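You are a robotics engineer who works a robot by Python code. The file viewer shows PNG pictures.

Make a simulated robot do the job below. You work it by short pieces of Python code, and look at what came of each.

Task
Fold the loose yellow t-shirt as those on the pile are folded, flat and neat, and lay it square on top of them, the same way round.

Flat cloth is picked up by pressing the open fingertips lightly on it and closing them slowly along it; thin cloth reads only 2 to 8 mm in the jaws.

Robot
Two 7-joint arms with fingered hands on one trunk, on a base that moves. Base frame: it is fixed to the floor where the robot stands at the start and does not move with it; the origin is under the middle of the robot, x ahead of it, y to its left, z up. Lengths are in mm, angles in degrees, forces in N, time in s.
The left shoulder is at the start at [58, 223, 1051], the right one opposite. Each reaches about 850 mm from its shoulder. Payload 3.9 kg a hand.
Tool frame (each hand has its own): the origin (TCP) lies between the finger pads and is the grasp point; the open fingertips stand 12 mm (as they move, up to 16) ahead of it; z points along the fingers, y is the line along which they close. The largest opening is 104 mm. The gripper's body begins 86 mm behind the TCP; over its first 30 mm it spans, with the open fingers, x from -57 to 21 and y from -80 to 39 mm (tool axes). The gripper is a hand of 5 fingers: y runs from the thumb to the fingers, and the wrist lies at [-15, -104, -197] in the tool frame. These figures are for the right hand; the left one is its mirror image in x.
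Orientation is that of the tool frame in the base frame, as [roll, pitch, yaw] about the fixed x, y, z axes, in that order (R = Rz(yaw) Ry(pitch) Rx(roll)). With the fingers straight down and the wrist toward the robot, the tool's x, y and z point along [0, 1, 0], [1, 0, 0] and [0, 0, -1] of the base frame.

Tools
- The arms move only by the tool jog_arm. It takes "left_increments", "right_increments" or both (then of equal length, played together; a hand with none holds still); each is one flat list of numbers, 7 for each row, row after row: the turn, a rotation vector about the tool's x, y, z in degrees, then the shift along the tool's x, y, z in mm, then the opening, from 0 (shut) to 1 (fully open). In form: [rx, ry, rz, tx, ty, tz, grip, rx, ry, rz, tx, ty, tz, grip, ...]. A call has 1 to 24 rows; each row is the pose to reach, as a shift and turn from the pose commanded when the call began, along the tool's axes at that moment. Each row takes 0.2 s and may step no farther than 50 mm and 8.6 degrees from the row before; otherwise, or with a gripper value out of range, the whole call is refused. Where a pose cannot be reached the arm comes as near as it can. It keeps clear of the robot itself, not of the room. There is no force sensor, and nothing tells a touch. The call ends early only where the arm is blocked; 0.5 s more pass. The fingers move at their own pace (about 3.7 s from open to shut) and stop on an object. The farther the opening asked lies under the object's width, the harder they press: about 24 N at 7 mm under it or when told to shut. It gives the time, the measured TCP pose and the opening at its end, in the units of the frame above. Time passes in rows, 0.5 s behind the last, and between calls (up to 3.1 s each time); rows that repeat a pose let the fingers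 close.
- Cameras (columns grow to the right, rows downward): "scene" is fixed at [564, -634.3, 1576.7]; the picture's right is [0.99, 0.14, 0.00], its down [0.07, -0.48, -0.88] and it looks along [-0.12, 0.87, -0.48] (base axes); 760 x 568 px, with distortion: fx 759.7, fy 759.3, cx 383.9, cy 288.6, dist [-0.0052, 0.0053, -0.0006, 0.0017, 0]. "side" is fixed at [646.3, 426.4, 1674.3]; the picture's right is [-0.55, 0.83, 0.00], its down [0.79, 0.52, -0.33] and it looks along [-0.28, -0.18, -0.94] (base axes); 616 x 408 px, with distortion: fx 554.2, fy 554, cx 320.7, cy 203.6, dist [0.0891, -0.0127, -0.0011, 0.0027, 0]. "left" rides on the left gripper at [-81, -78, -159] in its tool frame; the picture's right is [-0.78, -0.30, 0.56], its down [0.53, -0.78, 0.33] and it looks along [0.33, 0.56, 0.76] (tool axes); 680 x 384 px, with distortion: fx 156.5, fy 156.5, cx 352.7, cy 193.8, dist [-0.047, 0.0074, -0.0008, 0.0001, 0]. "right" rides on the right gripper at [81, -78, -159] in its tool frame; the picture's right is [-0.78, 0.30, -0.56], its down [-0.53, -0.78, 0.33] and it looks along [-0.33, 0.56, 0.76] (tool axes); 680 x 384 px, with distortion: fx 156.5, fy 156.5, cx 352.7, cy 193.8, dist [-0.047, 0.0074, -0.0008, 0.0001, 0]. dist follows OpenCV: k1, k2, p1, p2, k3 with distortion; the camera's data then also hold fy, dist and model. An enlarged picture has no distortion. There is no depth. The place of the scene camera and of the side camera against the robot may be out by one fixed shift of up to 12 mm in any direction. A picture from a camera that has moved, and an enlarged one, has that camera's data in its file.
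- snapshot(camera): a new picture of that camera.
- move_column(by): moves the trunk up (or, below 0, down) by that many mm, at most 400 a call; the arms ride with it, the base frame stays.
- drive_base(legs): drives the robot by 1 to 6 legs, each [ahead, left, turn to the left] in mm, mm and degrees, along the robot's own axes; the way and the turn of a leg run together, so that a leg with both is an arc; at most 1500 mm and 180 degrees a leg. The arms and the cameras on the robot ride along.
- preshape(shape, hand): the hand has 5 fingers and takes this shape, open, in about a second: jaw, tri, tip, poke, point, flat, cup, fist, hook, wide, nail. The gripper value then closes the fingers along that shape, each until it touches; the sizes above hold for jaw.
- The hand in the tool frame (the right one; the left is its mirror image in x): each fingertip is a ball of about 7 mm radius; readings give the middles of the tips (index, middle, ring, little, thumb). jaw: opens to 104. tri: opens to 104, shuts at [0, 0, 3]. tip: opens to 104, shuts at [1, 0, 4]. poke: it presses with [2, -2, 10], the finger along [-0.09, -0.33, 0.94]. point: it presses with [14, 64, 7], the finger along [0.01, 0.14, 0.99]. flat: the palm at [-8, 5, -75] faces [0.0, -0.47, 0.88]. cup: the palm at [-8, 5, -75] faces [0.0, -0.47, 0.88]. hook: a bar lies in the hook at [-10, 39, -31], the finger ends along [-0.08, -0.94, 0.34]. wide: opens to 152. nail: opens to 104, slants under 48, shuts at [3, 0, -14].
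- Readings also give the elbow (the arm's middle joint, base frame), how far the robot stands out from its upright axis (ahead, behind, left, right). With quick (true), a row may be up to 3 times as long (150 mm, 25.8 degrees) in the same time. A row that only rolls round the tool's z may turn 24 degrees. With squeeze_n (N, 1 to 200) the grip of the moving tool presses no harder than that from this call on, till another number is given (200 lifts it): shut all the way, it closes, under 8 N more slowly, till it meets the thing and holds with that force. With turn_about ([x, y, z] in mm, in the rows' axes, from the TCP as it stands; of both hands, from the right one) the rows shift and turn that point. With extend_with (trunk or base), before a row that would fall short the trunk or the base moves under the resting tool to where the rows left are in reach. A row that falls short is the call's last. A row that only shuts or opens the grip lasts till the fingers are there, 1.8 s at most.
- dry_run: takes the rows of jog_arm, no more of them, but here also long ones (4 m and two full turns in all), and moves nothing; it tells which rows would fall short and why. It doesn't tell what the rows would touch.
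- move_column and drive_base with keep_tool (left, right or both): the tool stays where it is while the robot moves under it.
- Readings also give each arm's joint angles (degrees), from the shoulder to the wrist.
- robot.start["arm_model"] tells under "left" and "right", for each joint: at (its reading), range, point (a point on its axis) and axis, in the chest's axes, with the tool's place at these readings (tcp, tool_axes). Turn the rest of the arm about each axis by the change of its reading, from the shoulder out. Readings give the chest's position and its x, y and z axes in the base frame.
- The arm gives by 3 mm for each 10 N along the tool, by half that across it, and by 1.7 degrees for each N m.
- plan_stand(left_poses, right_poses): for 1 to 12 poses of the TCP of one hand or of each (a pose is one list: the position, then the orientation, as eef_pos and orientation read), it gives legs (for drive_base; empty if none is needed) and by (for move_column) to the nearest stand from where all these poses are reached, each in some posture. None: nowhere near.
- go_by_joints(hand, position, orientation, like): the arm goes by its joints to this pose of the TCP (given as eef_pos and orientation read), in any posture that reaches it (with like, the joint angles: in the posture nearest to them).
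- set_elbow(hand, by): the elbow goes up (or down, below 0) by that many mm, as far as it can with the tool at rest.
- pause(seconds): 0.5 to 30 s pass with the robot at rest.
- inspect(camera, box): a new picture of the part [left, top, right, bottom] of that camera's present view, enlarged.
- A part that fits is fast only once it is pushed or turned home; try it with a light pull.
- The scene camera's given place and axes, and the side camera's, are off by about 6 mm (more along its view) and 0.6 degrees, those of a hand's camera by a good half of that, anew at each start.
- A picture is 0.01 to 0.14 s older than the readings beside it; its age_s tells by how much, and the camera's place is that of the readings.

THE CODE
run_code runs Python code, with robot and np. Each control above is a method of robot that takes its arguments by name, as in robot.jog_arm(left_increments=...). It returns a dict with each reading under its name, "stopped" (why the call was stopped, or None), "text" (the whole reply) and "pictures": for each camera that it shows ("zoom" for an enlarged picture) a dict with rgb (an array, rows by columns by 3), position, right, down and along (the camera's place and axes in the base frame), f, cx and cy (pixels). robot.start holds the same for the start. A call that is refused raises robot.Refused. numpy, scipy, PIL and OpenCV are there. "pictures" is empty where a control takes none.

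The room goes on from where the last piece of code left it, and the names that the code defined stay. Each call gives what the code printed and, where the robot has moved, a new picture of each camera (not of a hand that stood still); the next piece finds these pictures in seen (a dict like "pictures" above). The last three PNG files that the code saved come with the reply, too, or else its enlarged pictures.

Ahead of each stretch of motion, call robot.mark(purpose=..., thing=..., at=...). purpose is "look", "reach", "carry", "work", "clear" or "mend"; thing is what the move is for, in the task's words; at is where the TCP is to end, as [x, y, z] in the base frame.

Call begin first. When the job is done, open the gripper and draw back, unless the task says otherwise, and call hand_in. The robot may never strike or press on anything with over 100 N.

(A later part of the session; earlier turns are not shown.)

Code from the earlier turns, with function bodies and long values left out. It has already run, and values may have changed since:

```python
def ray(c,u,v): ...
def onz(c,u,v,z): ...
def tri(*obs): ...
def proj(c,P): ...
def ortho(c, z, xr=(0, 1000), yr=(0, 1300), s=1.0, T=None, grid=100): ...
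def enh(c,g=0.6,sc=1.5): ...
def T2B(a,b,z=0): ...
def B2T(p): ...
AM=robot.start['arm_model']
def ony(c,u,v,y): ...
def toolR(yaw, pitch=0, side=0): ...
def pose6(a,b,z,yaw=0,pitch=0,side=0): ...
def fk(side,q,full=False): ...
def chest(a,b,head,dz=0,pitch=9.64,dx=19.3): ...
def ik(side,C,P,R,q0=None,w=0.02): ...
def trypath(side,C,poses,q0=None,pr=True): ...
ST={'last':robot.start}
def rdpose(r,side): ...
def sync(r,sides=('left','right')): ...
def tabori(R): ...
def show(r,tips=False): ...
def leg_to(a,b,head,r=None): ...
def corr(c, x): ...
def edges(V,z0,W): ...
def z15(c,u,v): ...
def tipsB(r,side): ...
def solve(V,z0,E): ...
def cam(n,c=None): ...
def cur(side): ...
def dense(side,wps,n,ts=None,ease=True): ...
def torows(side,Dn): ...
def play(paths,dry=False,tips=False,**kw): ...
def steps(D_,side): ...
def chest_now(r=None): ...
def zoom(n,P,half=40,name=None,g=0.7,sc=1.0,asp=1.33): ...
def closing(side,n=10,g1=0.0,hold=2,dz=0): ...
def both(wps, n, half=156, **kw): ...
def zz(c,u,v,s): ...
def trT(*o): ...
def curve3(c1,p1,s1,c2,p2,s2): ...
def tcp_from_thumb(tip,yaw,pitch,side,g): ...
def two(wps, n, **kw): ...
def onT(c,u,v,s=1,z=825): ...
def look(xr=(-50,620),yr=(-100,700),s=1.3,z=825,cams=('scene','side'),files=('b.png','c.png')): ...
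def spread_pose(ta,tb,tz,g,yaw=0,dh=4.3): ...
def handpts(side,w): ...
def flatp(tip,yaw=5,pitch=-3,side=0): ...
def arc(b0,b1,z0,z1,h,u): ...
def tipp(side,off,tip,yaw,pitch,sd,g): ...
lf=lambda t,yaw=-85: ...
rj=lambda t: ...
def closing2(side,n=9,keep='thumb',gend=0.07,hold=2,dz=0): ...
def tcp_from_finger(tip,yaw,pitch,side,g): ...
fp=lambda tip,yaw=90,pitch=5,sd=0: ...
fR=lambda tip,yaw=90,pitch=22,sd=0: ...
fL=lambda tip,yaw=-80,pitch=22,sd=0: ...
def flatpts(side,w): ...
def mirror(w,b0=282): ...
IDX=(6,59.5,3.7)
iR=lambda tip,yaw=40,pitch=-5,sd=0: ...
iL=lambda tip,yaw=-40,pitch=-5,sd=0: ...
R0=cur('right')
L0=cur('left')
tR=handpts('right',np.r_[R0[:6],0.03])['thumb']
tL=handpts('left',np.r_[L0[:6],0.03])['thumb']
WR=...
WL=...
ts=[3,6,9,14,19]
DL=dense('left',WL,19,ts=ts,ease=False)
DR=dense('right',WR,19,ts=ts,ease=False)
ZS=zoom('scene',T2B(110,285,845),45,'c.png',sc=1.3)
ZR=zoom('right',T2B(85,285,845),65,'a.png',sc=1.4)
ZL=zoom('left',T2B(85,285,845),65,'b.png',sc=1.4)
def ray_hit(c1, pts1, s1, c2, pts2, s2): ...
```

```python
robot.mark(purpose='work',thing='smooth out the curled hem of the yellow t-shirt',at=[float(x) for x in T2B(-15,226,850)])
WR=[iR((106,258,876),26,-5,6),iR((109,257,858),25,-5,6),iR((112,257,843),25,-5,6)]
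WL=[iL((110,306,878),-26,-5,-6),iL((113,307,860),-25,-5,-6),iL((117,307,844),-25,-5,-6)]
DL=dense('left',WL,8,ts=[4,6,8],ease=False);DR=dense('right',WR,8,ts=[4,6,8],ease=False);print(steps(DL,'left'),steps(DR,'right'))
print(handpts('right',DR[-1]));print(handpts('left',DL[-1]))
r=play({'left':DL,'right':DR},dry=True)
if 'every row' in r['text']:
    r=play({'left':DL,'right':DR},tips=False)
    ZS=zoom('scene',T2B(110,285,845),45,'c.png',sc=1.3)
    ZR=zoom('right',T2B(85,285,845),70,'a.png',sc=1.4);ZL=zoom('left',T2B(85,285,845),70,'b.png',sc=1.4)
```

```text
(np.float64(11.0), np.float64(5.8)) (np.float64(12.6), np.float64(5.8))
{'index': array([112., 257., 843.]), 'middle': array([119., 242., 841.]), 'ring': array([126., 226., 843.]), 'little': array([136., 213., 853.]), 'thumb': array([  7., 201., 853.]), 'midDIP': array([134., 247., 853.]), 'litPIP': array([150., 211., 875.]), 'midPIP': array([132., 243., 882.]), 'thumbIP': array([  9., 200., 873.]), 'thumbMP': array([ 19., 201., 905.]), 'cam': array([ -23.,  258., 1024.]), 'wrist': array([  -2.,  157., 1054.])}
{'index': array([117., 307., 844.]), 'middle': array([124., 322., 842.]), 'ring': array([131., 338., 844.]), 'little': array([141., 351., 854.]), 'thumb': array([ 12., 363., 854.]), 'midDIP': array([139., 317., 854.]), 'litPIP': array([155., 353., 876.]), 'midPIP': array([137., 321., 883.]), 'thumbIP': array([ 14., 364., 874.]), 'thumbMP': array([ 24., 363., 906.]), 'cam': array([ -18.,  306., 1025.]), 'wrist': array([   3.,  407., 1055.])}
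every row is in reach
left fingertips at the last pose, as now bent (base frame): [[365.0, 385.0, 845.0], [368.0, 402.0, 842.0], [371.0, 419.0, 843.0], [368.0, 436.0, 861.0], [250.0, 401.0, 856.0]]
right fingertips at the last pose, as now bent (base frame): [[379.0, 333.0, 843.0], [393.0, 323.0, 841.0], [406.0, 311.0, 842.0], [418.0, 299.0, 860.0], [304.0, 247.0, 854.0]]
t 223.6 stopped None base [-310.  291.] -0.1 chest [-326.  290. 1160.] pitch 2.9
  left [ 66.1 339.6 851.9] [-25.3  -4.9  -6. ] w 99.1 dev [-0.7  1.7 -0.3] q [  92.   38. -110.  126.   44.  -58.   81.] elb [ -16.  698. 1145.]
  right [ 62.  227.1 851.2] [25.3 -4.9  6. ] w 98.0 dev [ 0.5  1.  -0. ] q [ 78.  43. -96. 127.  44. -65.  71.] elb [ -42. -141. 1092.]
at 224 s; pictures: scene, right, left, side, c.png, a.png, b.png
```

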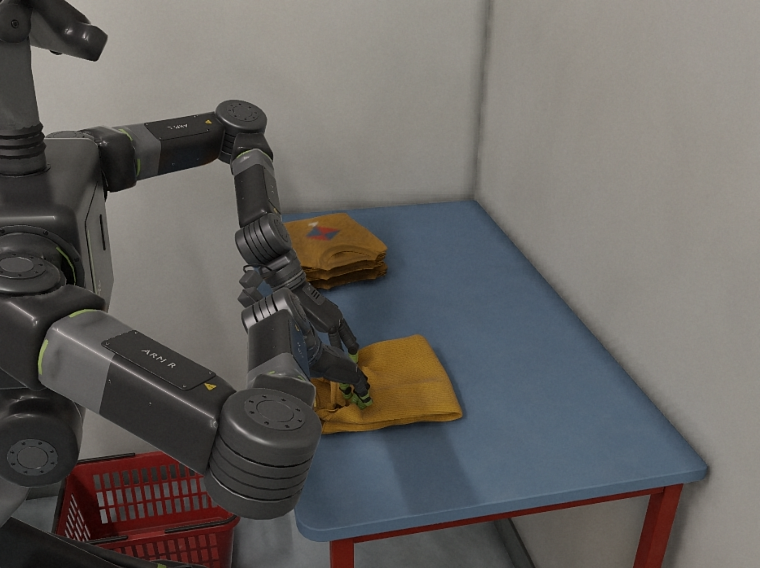

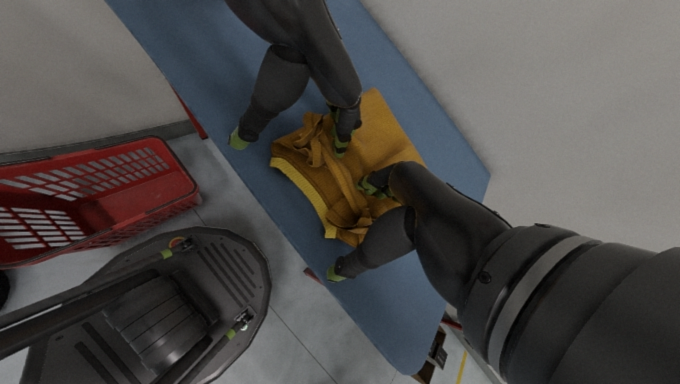

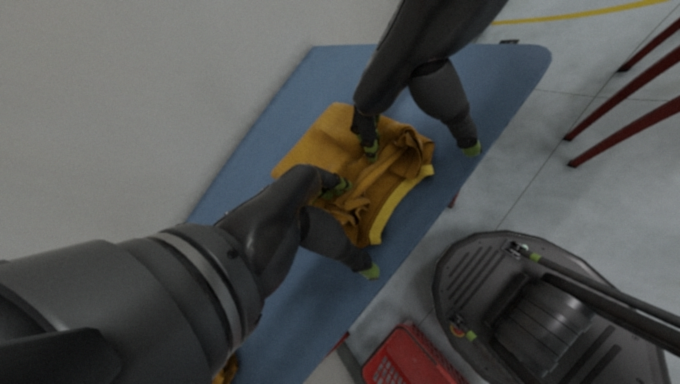

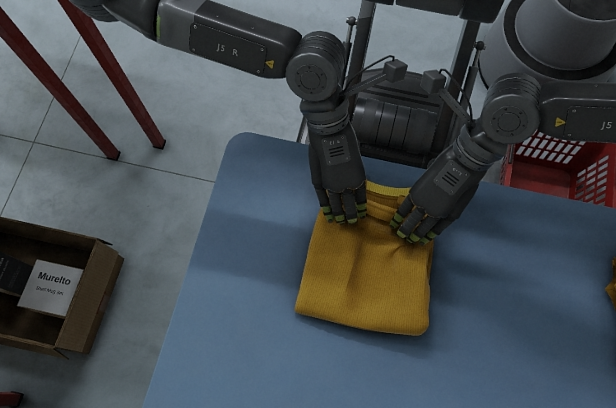

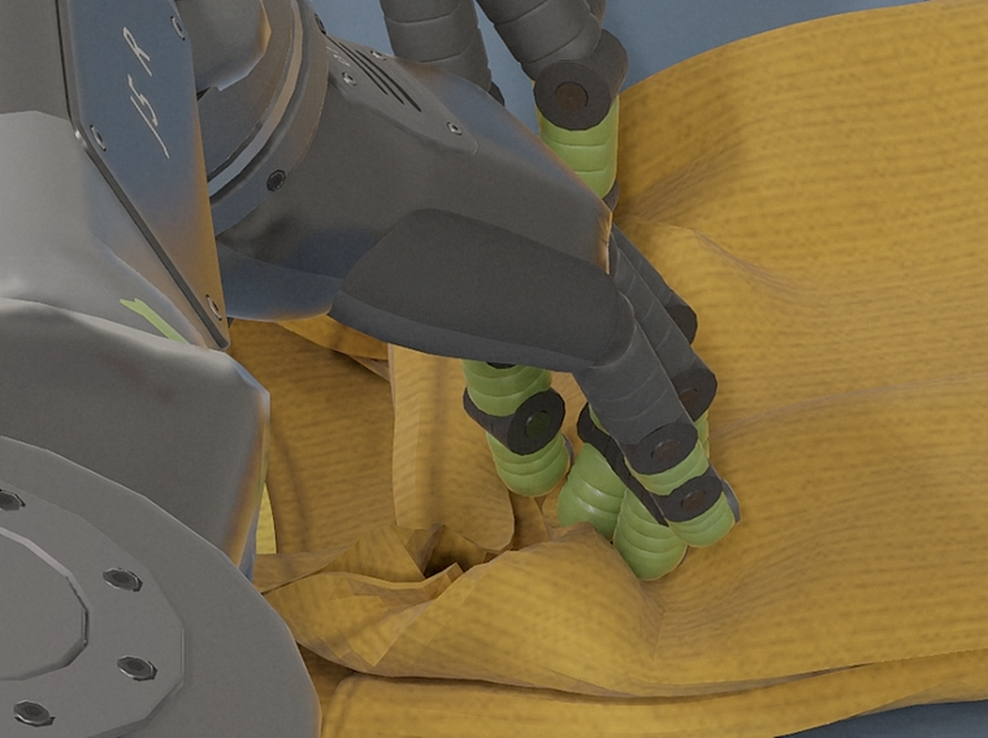

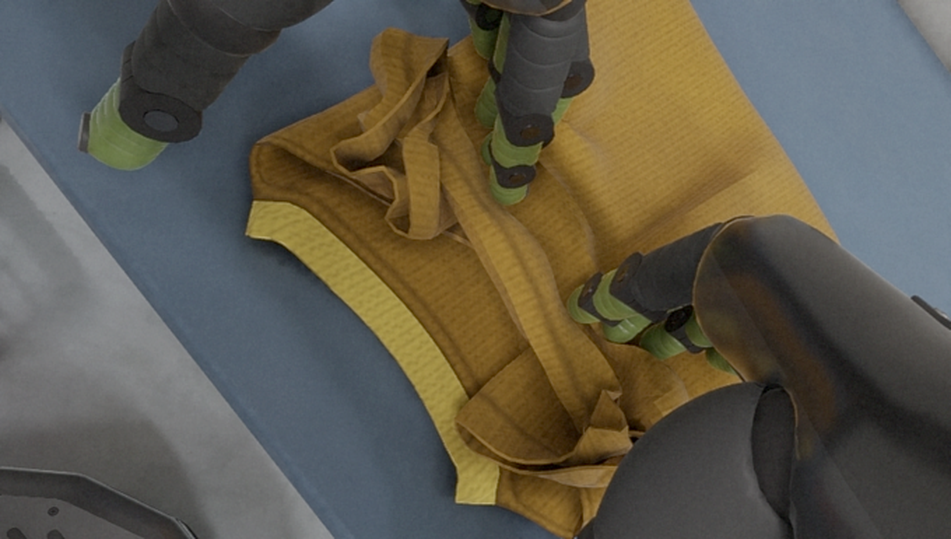

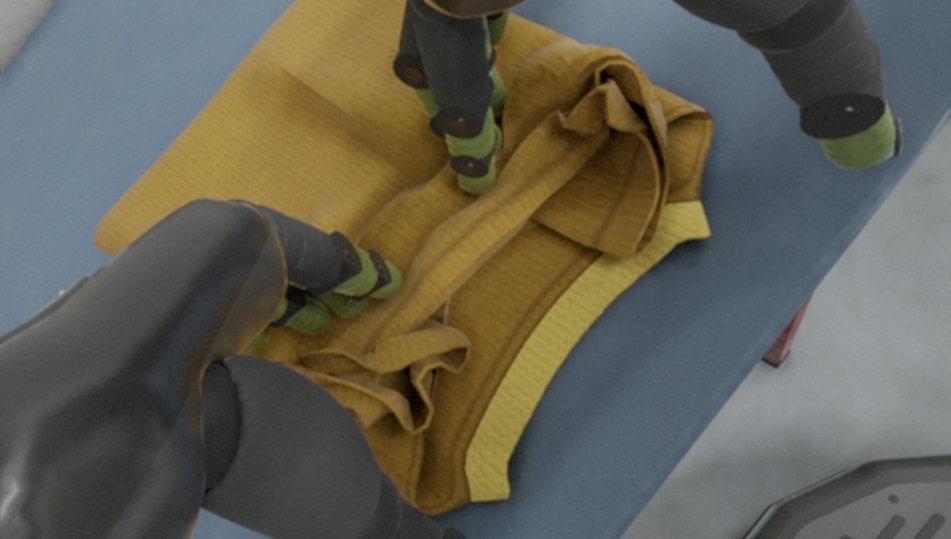

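```python
WR=[iR((100,256,841),25,-5,6),iR((72,255,842),25,-5,6)]
WL=[iL((105,307,842),-25,-5,-6),iL((77,307,844),-25,-5,-6)]
DL=dense('left',WL,7,ts=[2.5,7],ease=False);DR=dense('right',WR,7,ts=[2.5,7],ease=False)
r=play({'left':DL,'right':DR},tips=False)
ZS=zoom('side',T2B(140,285,845),85,'c.png',sc=1.3)
ZR=zoom('right',T2B(65,285,845),70,'a.png',sc=1.4);ZL=zoom('left',T2B(65,285,845),70,'b.png',sc=1.4)
```

```text
t 225.6 stopped None base [-310.  291.] -0.1 chest [-326.  290. 1159.] pitch 3.0
  left [ 26.1 339.8 852.4] [-25.2  -4.8  -6. ] w 99.1 dev [-0.8  1.9  0.2] q [  90.   38. -111.  133.   40.  -64.   87.] elb [ -17.  700. 1139.]
  right [ 21.9 224.4 850. ] [24.8 -4.8  6.1] w 98.0 dev [ 0.6  0.3 -0.2] q [ 77.  44. -98. 135.  39. -70.  77.] elb [ -48. -146. 1086.]
at 226 s; pictures: scene, right, left, side, c.png, a.png, b.png
```

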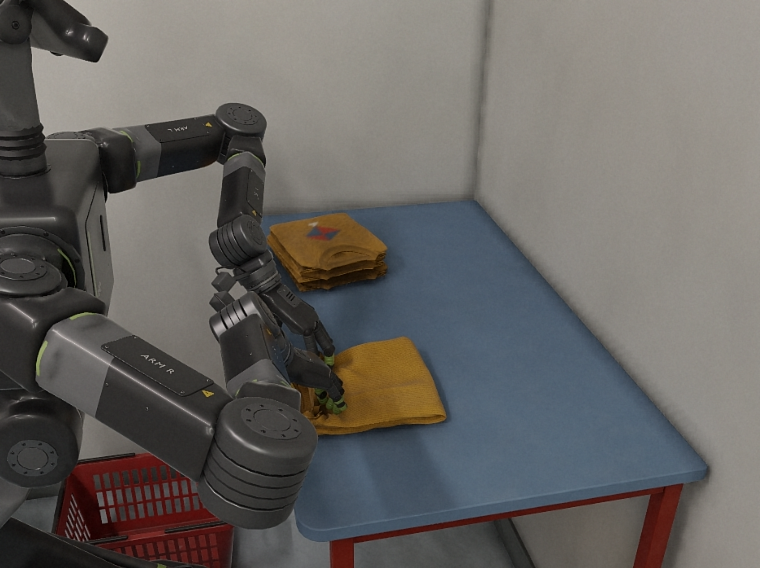

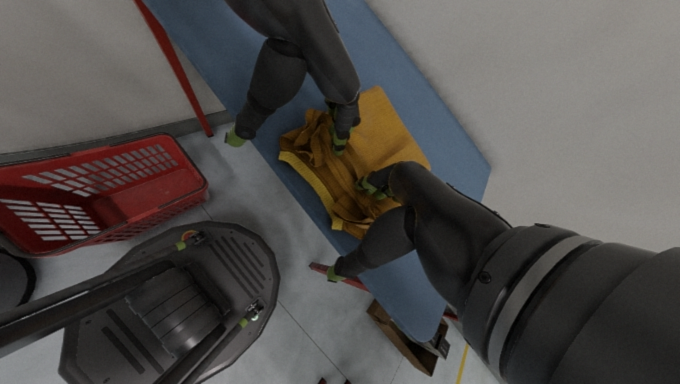

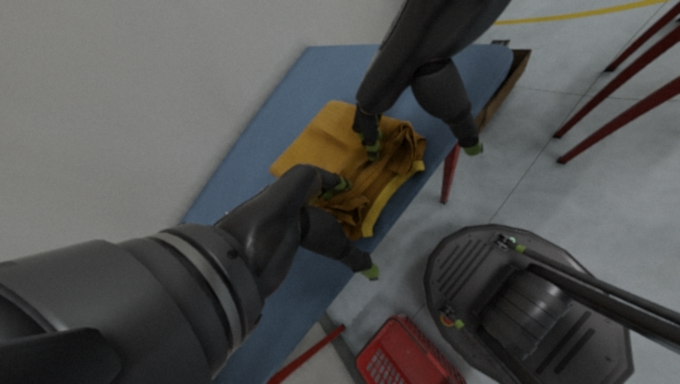

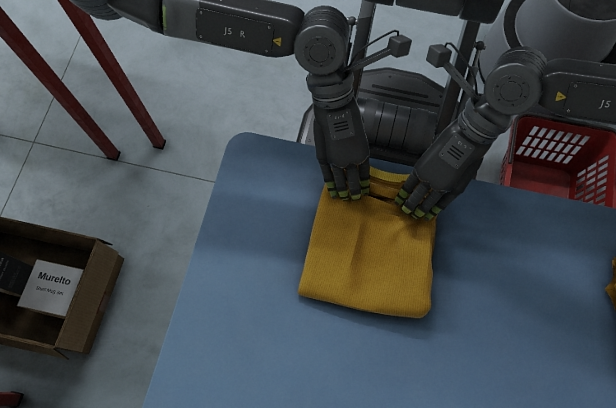

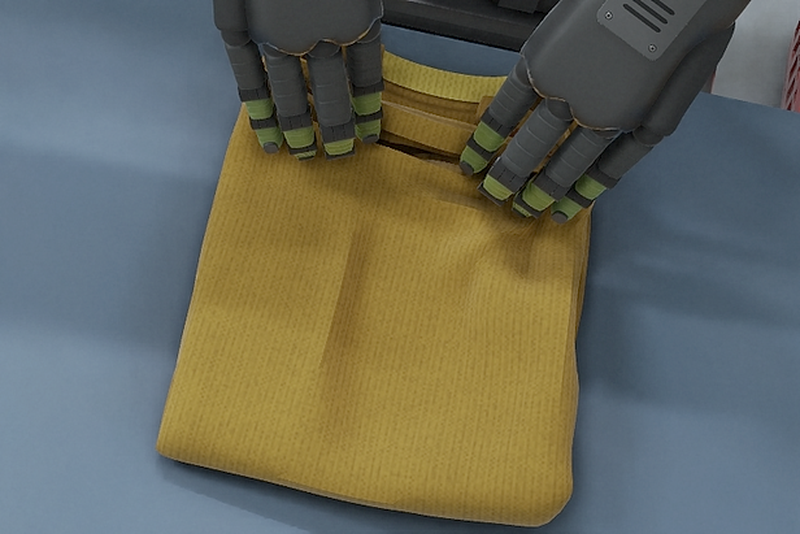

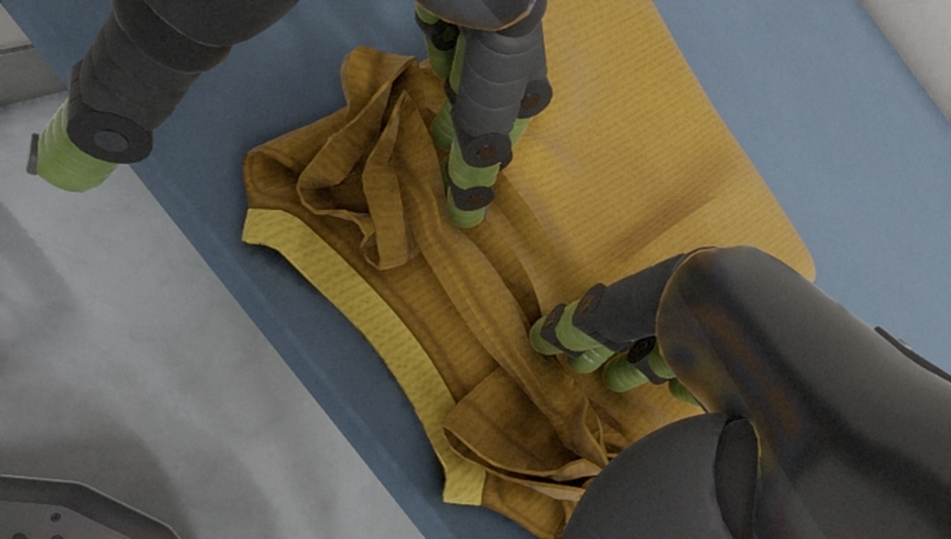

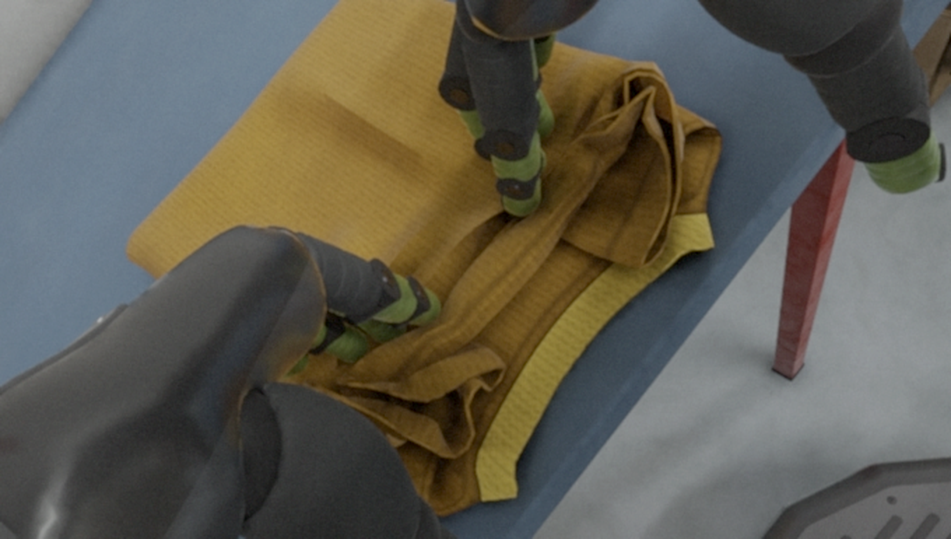

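```python
robot.mark(purpose='mend',thing='curled hem of the yellow t-shirt',at=[float(x) for x in T2B(170,296,840)])
L0=cur('left')
WL=[(L0[0]+12,L0[1]+6,885,-29,-5,-5,1),(110,345,900,-62,-2,-2,1),(168,300,880,-88,0,0,1),(170,296,858,-90,0,0,1),(170,296,840,-90,0,0,1)]
DL=dense('left',WL,16,ts=[2.5,7,11.5,13.5,16],ease=False);print(steps(DL,'left'))
print(handpts('left',DL[-1]));print(handpts('right',cur('right')))
r=play({'left':DL},dry=True)
if 'every row' in r['text']:
    r=play({'left':DL},tips=True)
    ZR=zoom('right',T2B(55,285,845),70,'a.png',sc=1.4);ZL=zoom('left',T2B(55,285,845),60,'b.png',sc=1.4);ZS=zoom('side',T2B(90,285,845),60,'c.png',sc=1.3)
```

```text
(np.float64(20.8), np.float64(9.0))
{'index': array([164., 237., 836.]), 'middle': array([181., 237., 836.]), 'ring': array([198., 236., 840.]), 'little': array([213., 235., 852.]), 'thumb': array([170., 356., 837.]), 'midDIP': array([181., 222., 850.]), 'litPIP': array([218., 224., 875.]), 'midPIP': array([181., 228., 878.]), 'thumbIP': array([170., 356., 857.]), 'thumbMP': array([170., 350., 890.]), 'cam': array([ 89., 374., 999.]), 'wrist': array([ 185.,  400., 1037.])}
{'index': array([ 72., 255., 842.]), 'middle': array([ 79., 240., 840.]), 'ring': array([ 86., 224., 842.]), 'little': array([ 96., 211., 852.]), 'thumb': array([-33., 199., 852.]), 'midDIP': array([ 94., 245., 852.]), 'litPIP': array([110., 209., 874.]), 'midPIP': array([ 92., 241., 881.]), 'thumbIP': array([-31., 198., 872.]), 'thumbMP': array([-21., 199., 904.]), 'cam': array([ -63.,  256., 1023.]), 'wrist': array([ -42.,  155., 1053.])}
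every row is in reach
left fingertips at the last pose, as now bent (base frame): [[435.0, 338.0, 837.0], [452.0, 342.0, 836.0], [468.0, 347.0, 840.0], [481.0, 356.0, 858.0], [400.0, 449.0, 839.0]]
Traceback (most recent call last):
  File "code105", line 8, in <module>
    r=play({'left':DL},tips=True)
  File "code13", line 27, in play
    r=robot.jog_arm(**{s+'_increments':torows(s,D_[k:k+24]) for s,D_ in paths.items()},**kw)
Refused: row 6 steps farther than a row can; nothing moved
at 226 s; pictures: scene, side
```

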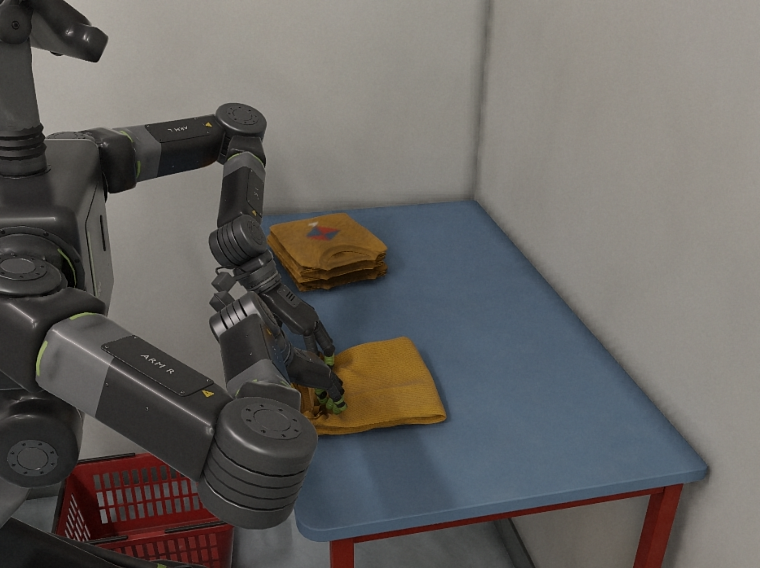

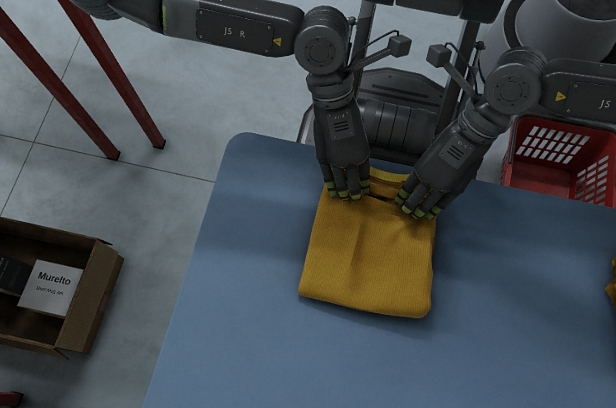

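```python
DL=dense('left',WL,18,ts=[2.5,8,13,15.5,18],ease=False);print(steps(DL,'left'))
r=play({'left':DL},tips=True)
ZR=zoom('right',T2B(55,285,845),70,'a.png',sc=1.4);ZL=zoom('left',T2B(55,285,845),60,'b.png',sc=1.4);ZS=zoom('side',T2B(90,285,845),60,'c.png',sc=1.3)
```

```text
(np.float64(19.4), np.float64(7.2))
t 230.2 stopped None base [-310.  291.] -0.1 chest [-326.  290. 1160.] pitch 3.0
  left [169.7 297.5 841.5] [-90.    0.1   0.1] w 99.1 dev [-0.8  1.3  1.5] q [  86.   26. -102.   84.  112.  -45.  -46.] elb [  13.  641. 1120.]
    tips [[-7.3, 57.3, 2.9], [11.2, 59.5, 4.1], [28.6, 58.7, 0.3], [42.9, 56.0, -17.9], [-0.4, -60.6, 1.5]]
  right [ 21.9 224.5 850.2] [24.8 -4.8  6.1] w 98.0 dev [ 0.6  0.5 -0. ] q [ 77.  44. -98. 135.  39. -70.  77.] elb [ -48. -145. 1086.]
    tips [[6.0, 56.3, 3.9], [-11.0, 59.6, 4.0], [-28.0, 59.0, 0.4], [-42.7, 56.2, -18.7], [0.0, -58.4, 1.5]]
at 230 s; pictures: scene, left, side, a.png, b.png, c.png
```

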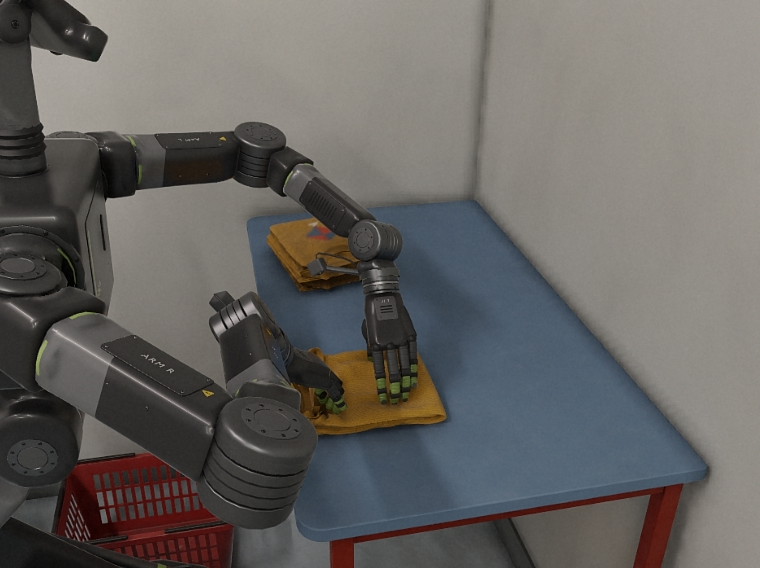

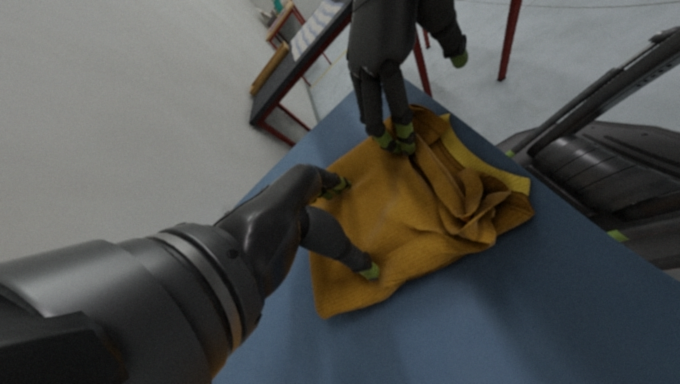

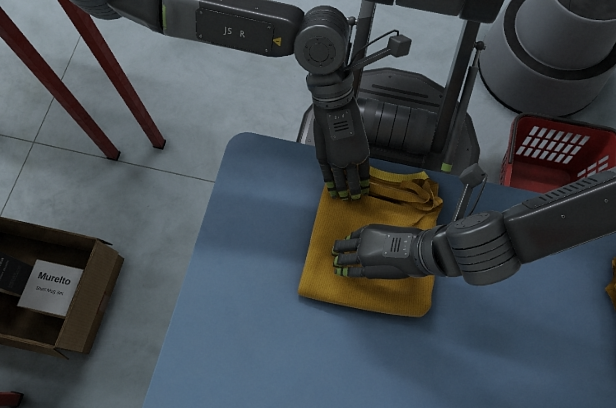

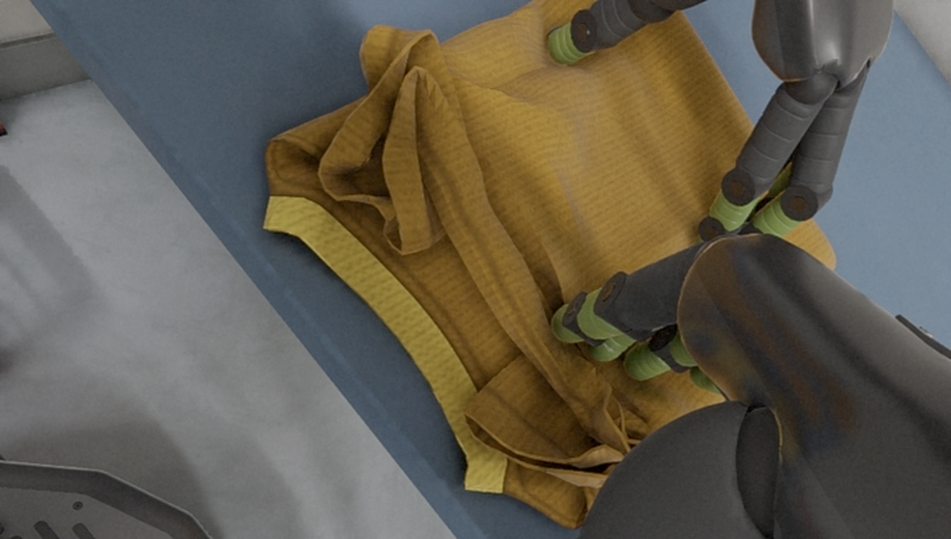

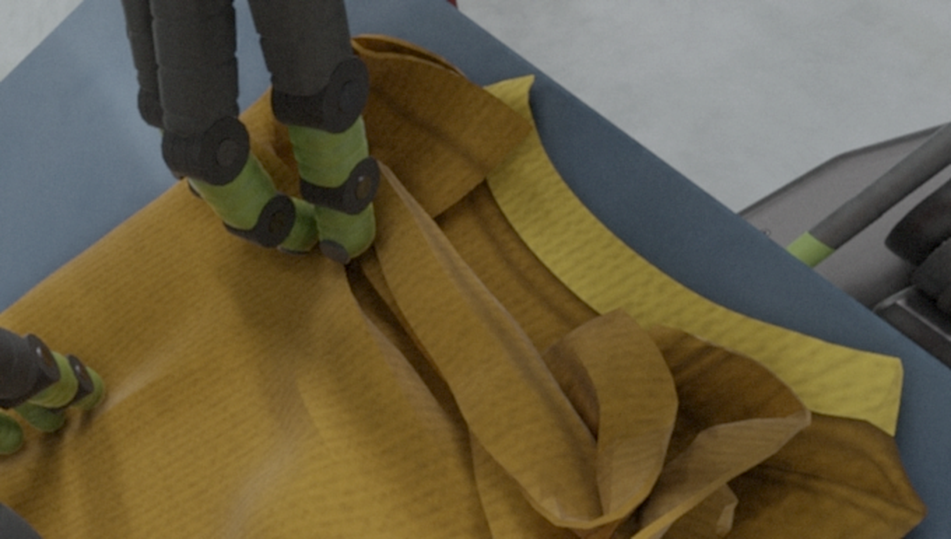

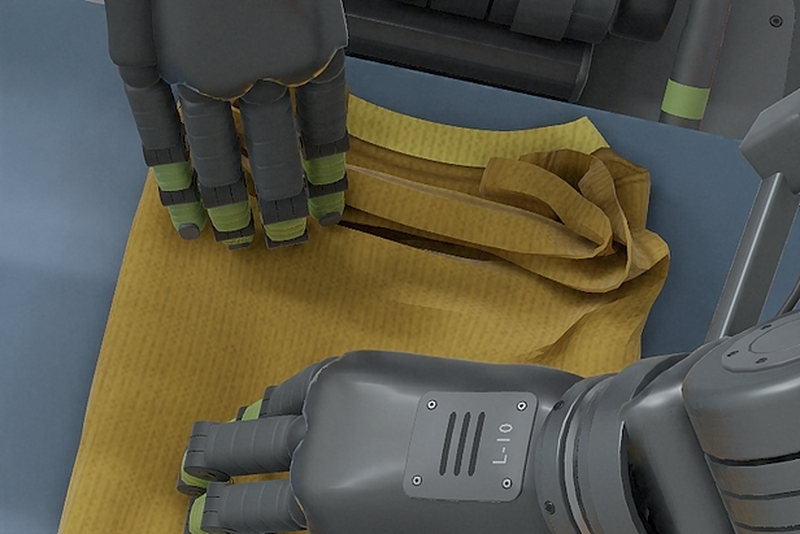

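```python
robot.mark(purpose='mend',thing='curled hem of the yellow t-shirt',at=[float(x) for x in T2B(-40,235,860)])
WR=[iR((58,255,840),24,-8,5),iR((35,255,838),21,-12,4),iR((8,256,837),18,-16,3)]
DR=dense('right',WR,10,ts=[2.5,6,10],ease=False);print(steps(DR,'right'));print(handpts('right',DR[-1]))
r=play({'right':DR},dry=True)
if 'every row' in r['text']:
    r=play({'right':DR},tips=False)
    ZR=zoom('right',T2B(45,285,845),70,'a.png',sc=1.4);ZL=zoom('left',T2B(45,265,845),55,'b.png',sc=1.4);ZS=zoom('side',T2B(70,285,845),55,'c.png',sc=1.3)
```

```text
(np.float64(7.0), np.float64(1.5))
{'index': array([  8., 256., 837.]), 'middle': array([ 13., 240., 836.]), 'ring': array([ 19., 224., 839.]), 'little': array([ 29., 210., 849.]), 'thumb': array([-99., 215., 870.]), 'midDIP': array([ 31., 245., 845.]), 'litPIP': array([ 46., 209., 868.]), 'midPIP': array([ 32., 244., 874.]), 'thumbIP': array([-93., 216., 889.]), 'thumbMP': array([-79., 218., 919.]), 'cam': array([ -95.,  292., 1035.]), 'wrist': array([ -79.,  194., 1074.])}
every row is in reach
right fingertips at the last pose, as now bent (base frame): [[282.0, 296.0, 837.0], [295.0, 284.0, 835.0], [306.0, 271.0, 838.0], [318.0, 261.0, 856.0], [200.0, 222.0, 870.0]]
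t 232.7 stopped None base [-310.  291.] -0.1 chest [-326.  290. 1160.] pitch 3.0
  left [169.7 297.1 841.5] [-90.    0.2   0.1] w 99.4 dev [-0.7  0.9  1.5] q [  86.   26. -102.   84.  112.  -45.  -46.] elb [  13.  640. 1120.]
  right [-43.2 232.6 856.1] [ 17.8 -16.    2.9] w 98.0 dev [ 0.4  0.1 -0.6] q [ 77.  34. -96. 139.  49. -87.  90.] elb [ -18. -101. 1078.]
at 234 s; pictures: scene, right, side, a.png, b.png, c.png
```

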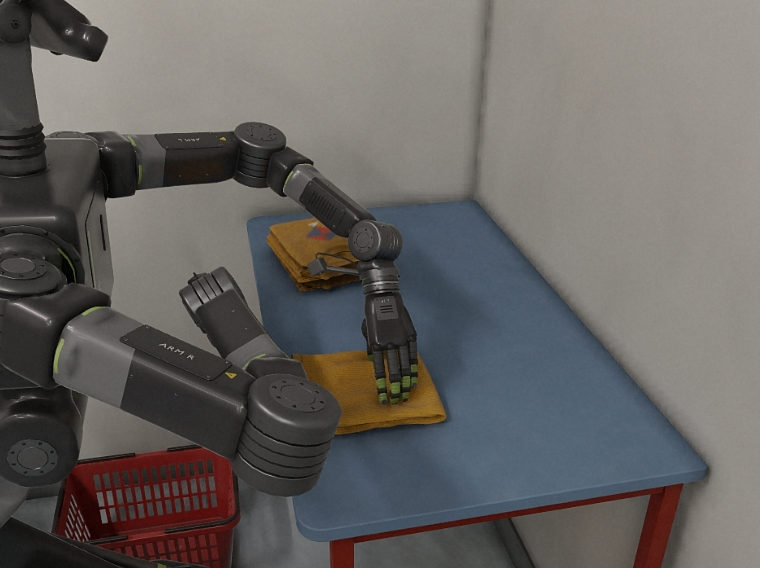

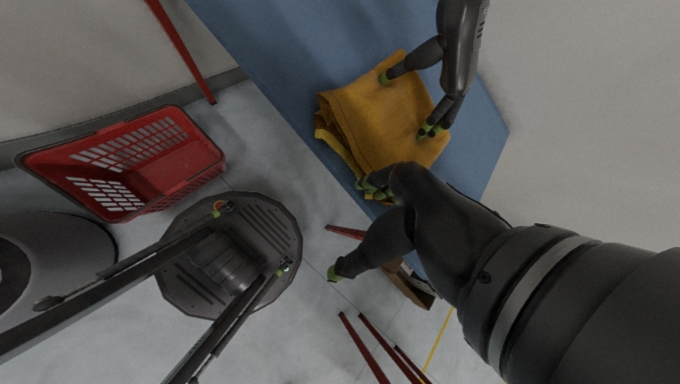

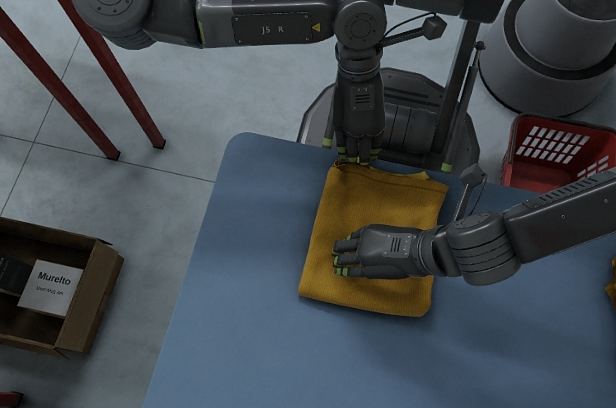

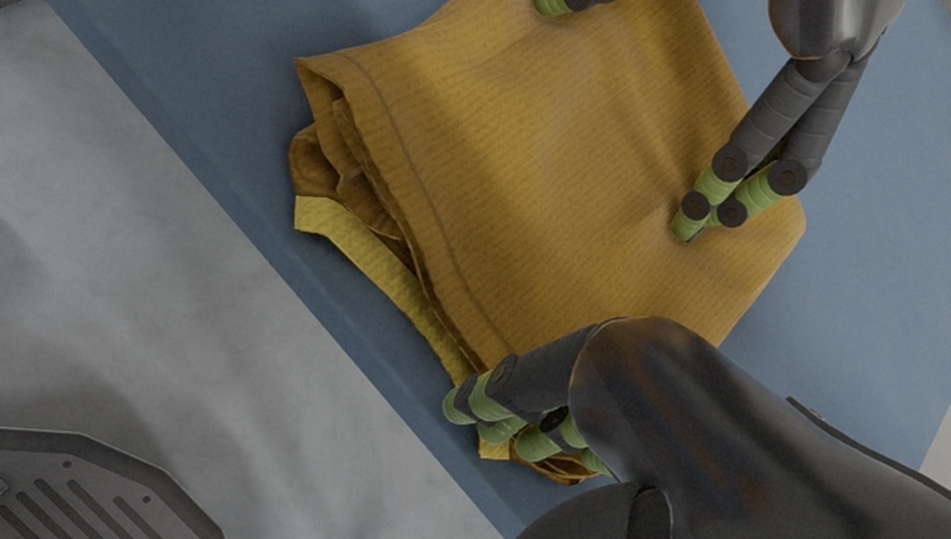

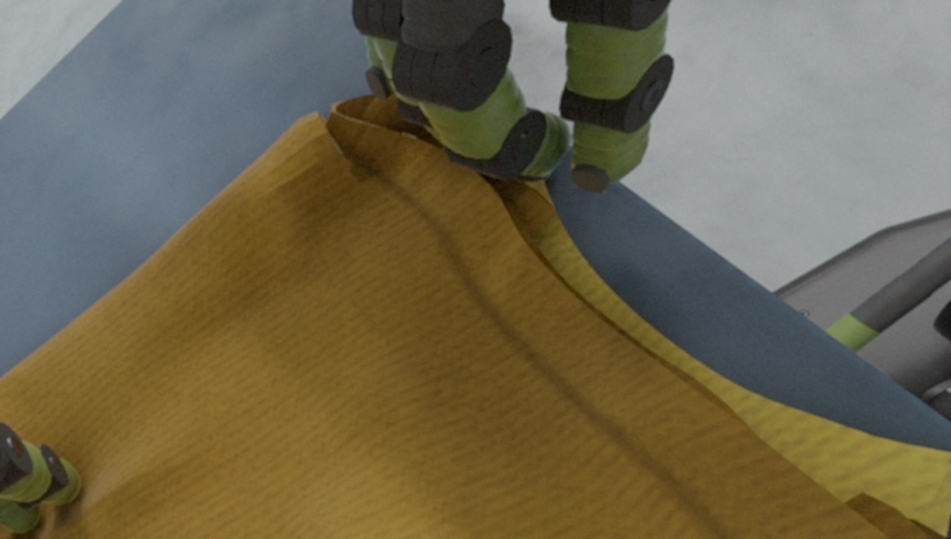

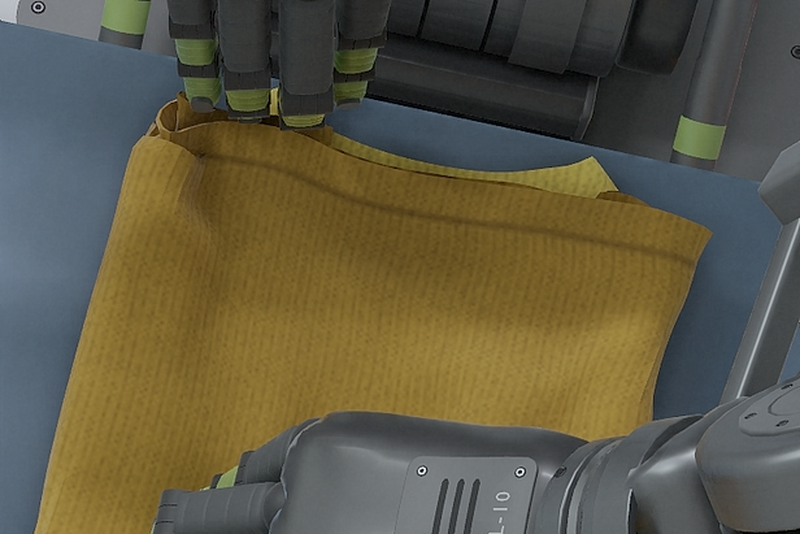

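```python
print('hem L corner',trT(zz(ZR,296,60,1.4),zz(ZS,712,233,1.3)))
print('collar L',trT(zz(ZR,296,230,1.4),zz(ZS,592,157,1.3)))
ZL2=zoom('left',T2B(45,340,850),70,'b.png',sc=1.4);ZS2=zoom('scene',T2B(150,290,845),60,'c.png',sc=1.3)
look(xr=(-50,330),yr=(130,450),s=2.5,z=838,cams=('side',),files=('a.png',))
```

```text
hem L corner (array([ 37.4, 380.8, 850.2]), [0.6, 0.6])
collar L (array([  8.5, 340.8, 826. ]), [0.0, 0.0])
at 237 s; pictures: b.png, c.png, a.png
```

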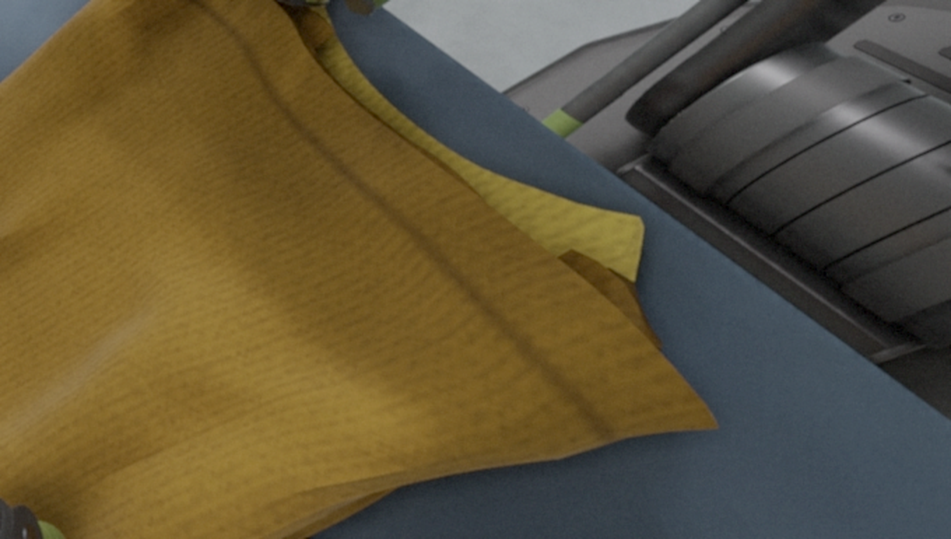

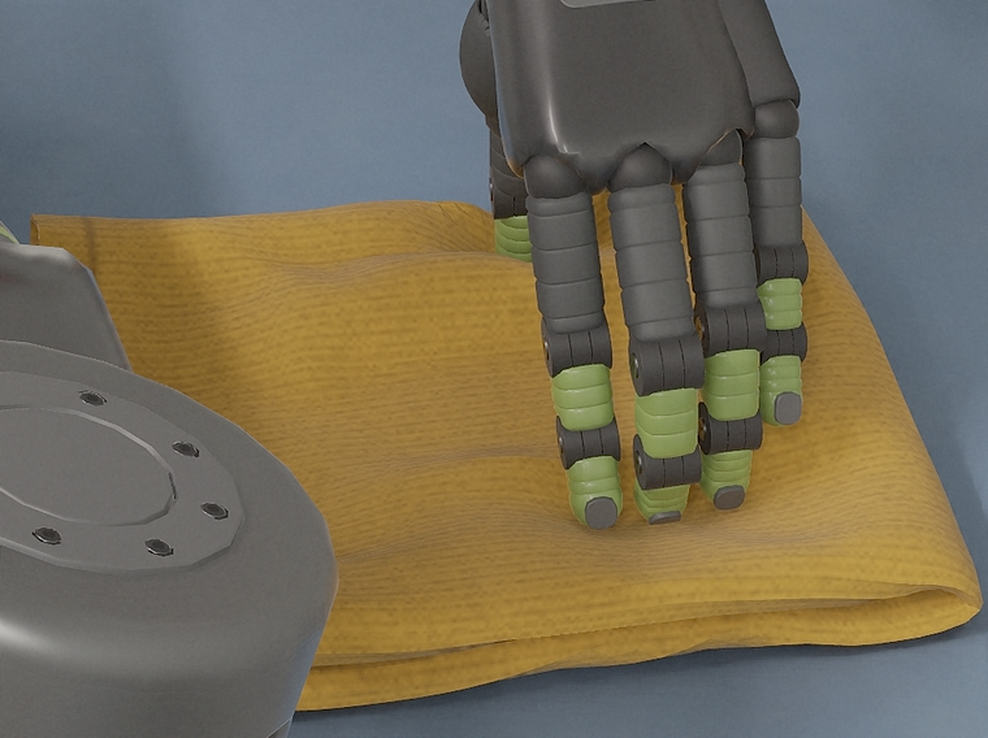

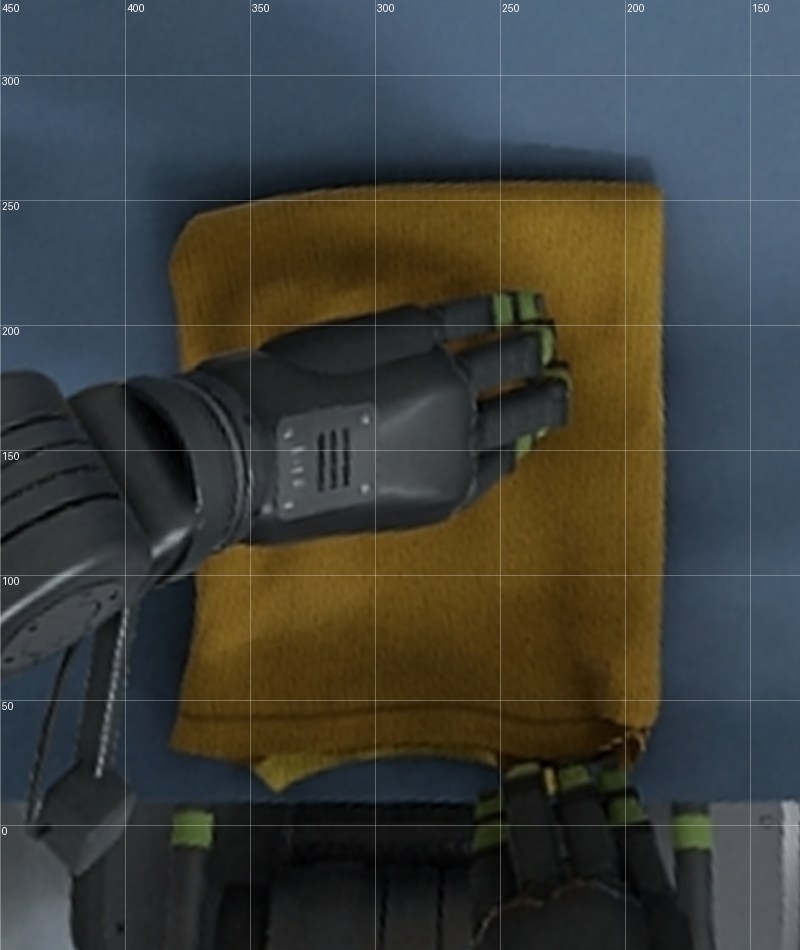

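```python
lo,hi=np.array(AM['right']['range']).T
def evalstand(a,b,h,dz,pit=20,yaw=178,pr=False,endp=-25):
    C=chest(a,b,h,dz,3 if dz>60 else 9.6,-12 if dz>60 else 19)
    P=[(240,284,900,yaw,pit,0),(232,284,836,yaw,pit,0),(190,290,960,yaw-4,pit-10,0),(150,310,1075,165,0,0),(170,470,1130,130,0,0),(186,655,1115,103,0,0),(162,760,1045,103,-5,0),(139,862,905,103,endp,0),(130,900,925,103,endp,0)]
    q=np.array([82,99,-96,113,121,-85,-110.]);worst=0;mar=99
    for p in P:
        q,e,er,pts=ik('right',C,T2B(*p[:3]),toolR(*p[3:]),q);worst=max(worst,e+er);m=min(np.min(q-lo),np.min(hi-q));mar=min(mar,m)
        if pr: print(p,round(e),round(er),q.round(),'elb',B2T(pts[3]).round(),'wr',B2T(pts[5]).round())
    return round(worst,1),round(mar,1)
for st in [(-200,300,60),(-180,340,55),(-180,340,65),(-220,350,60),(-220,350,70),(-170,355,60),(-250,355,70),(-200,355,50)]:
    print(st,[evalstand(*st,103,pit) for pit in (0,15,30)])
print([k for k in ST['last'].keys()]);print(ST['last']['text'][-900:])
```

```text
(-200, 300, 60) [(np.float64(38.2), np.float64(5.3)), (np.float64(38.2), np.float64(5.3)), (np.float64(38.2), np.float64(5.3))]
(-180, 340, 55) [(np.float64(23.8), np.float64(2.4)), (np.float64(23.8), np.float64(2.4)), (np.float64(23.8), np.float64(2.4))]
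(-180, 340, 65) [(np.float64(4.6), np.float64(0.0)), (np.float64(1.1), np.float64(3.0)), (np.float64(1.1), np.float64(3.0))]
(-220, 350, 60) [(np.float64(11.8), np.float64(5.3)), (np.float64(11.8), np.float64(5.3)), (np.float64(11.8), np.float64(5.3))]
(-220, 350, 70) [(np.float64(79.4), np.float64(0.0)), (np.float64(79.4), np.float64(0.0)), (np.float64(79.4), np.float64(0.0))]
(-170, 355, 60) [(np.float64(6.1), np.float64(0.0)), (np.float64(2.8), np.float64(2.5)), (np.float64(2.8), np.float64(2.5))]
(-250, 355, 70) [(np.float64(71.4), np.float64(0.0)), (np.float64(71.4), np.float64(0.0)), (np.float64(71.4), np.float64(0.0))]
(-200, 355, 50) [(np.float64(28.8), np.float64(0.0)), (np.float64(28.8), np.float64(0.0)), (np.float64(28.8), np.float64(0.0))]
['stopped', 'text', 'clock', 'left_eef_pos', 'left_orientation', 'left_gripper_width', 'left_shape', 'left_fingertips', 'left_joint angles', 'left_elbow', 'right_eef_pos', 'right_orientation', 'right_gripper_width', 'right_shape', 'right_fingertips', 'right_joint angles', 'right_elbow', "right joints allow a turn about the tool's z of", 'trunk travel left (down, up)', 'robot x, y, heading', 'stands out', 'chest position', 'chest axes', 'pictures']

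left_shape: jaw
left_fingertips: [[-7.3, 57.3, 2.9], [10.5, 58.9, 3.8], [28.6, 58.7, 0.3], [42.9, 56.0, -17.9], [-0.4, -62.7, -1.5]]
left_joint angles: [86.4, 26.4, -101.8, 83.5, 112.2, -45.0, -45.6]
left_elbow: [155.0, 659.0, 1120.0]
right_eef_pos: [245.1, 257.8, 856.1]
right_orientation: [-164.0, -2.8, 127.5]
right_gripper_width: 98.0
right_shape: jaw
right_fingertips: [[6.0, 56.3, 3.9], [-11.0, 59.6, 4.0], [-27.8, 59.9, 1.4], [-42.7, 56.2, -18.7], [0.0, -58.4, 1.5]]
right_joint angles: [76.8, 34.2, -95.8, 139.4, 49.1, -87.4, 89.5]
right_elbow: [386.0, -46.0, 1078.0]
right joints allow a turn about the tool's z of: [80.0, -250.0]
trunk travel left (down, up): [-274.0, 117.0]
robot x, y, heading: [-25.7, 218.8, 20.4]
stands out: [550.0, 380.0, 420.0, 460.0]
chest position: [-39.5, 212.4, 1159.7]
chest axes: [[0.9361, 0.3479, -0.0518], [-0.3484, 0.9374, 0.0001], [0.0486, 0.018, 0.9987]]
at 237 s; pictures: none, as the robot has not moved
```

```python
def ev(st,P,q0,dz=103,pr=False):
    C=chest(*st,dz,3,-12);q=np.array(q0,float);worst=0;mar=99;j=None
    for p in P:
        q,e,er,pts=ik('right',C,T2B(*p[:3]),toolR(*p[3:]),q);worst=max(worst,e+er);mm=np.minimum(q-lo,hi-q)
        if mm.min()<mar: mar=mm.min();j=int(mm.argmin())+1
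        if pr: print(p,round(e),round(er),q.round(),'elb',B2T(pts[3]).round(),'wr',B2T(pts[5]).round())
    return round(float(worst),1),round(float(mar)),j
q0=[82,99,-96,113,121,-85,-110]
for st in [(-260,290,35),(-260,290,50),(-200,290,35),(-200,290,50),(-200,290,65),(-200,230,45),(-200,230,60),(-170,340,45),(-170,340,60),(-260,220,60)]:
    print(st,[ev(st,[(240,284,900,178,pit,0),(235,284,838,178,pit,0),(200,290,960,175,pit-10,0),(150,310,1090,165,0,0)],q0) for pit in (0,20,35)])
lay=[(170,520,1130,115,0,0),(186,655,1115,103,0,0),(162,760,1045,103,-8,0),(139,862,905,103,-30,0),(128,905,925,103,-30,0)]
for st in [(-170,360,65),(-170,360,75),(-170,360,85),(-140,360,75),(-200,360,75),(-200,360,85),(-150,370,90)]:
    print(st,ev(st,lay,[108,79,-71,117,125,-84,-23]))
```

```text
(-260, 290, 35) [(0.0, 18, 6), (0.0, 4, 6), (6.1, 0, 6)]
(-260, 290, 50) [(0.0, 16, 6), (0.0, 11, 6), (0.0, 0, 6)]
(-200, 290, 35) [(0.0, 24, 5), (0.0, 13, 6), (0.0, 3, 6)]
(-200, 290, 50) [(0.0, 15, 4), (0.0, 18, 4), (0.0, 11, 6)]
(-200, 290, 65) [(0.0, 7, 4), (0.0, 10, 4), (0.0, 10, 4)]
(-200, 230, 45) [(0.0, 26, 4), (0.0, 19, 6), (0.0, 9, 6)]
(-200, 230, 60) [(0.0, 15, 4), (0.0, 17, 4), (0.0, 11, 5)]
(-170, 340, 45) [(0.0, 9, 4), (0.0, 12, 4), (0.0, 11, 6)]
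(-170, 340, 60) [(0.0, 1, 4), (0.0, 4, 4), (0.0, 4, 4)]
(-260, 220, 60) [(0.0, 19, 6), (0.0, 16, 6), (0.0, 5, 6)]
(-170, 360, 65) (1.8, 6, 4)
(-170, 360, 75) (0.0, 6, 4)
(-170, 360, 85) (0.0, 3, 4)
(-140, 360, 75) (0.0, 2, 4)
(-200, 360, 75) (0.0, 10, 4)
(-200, 360, 85) (0.0, 7, 4)
(-150, 370, 90) (2.6, 0, 4)
at 237 s; pictures: none, as the robot has not moved
```

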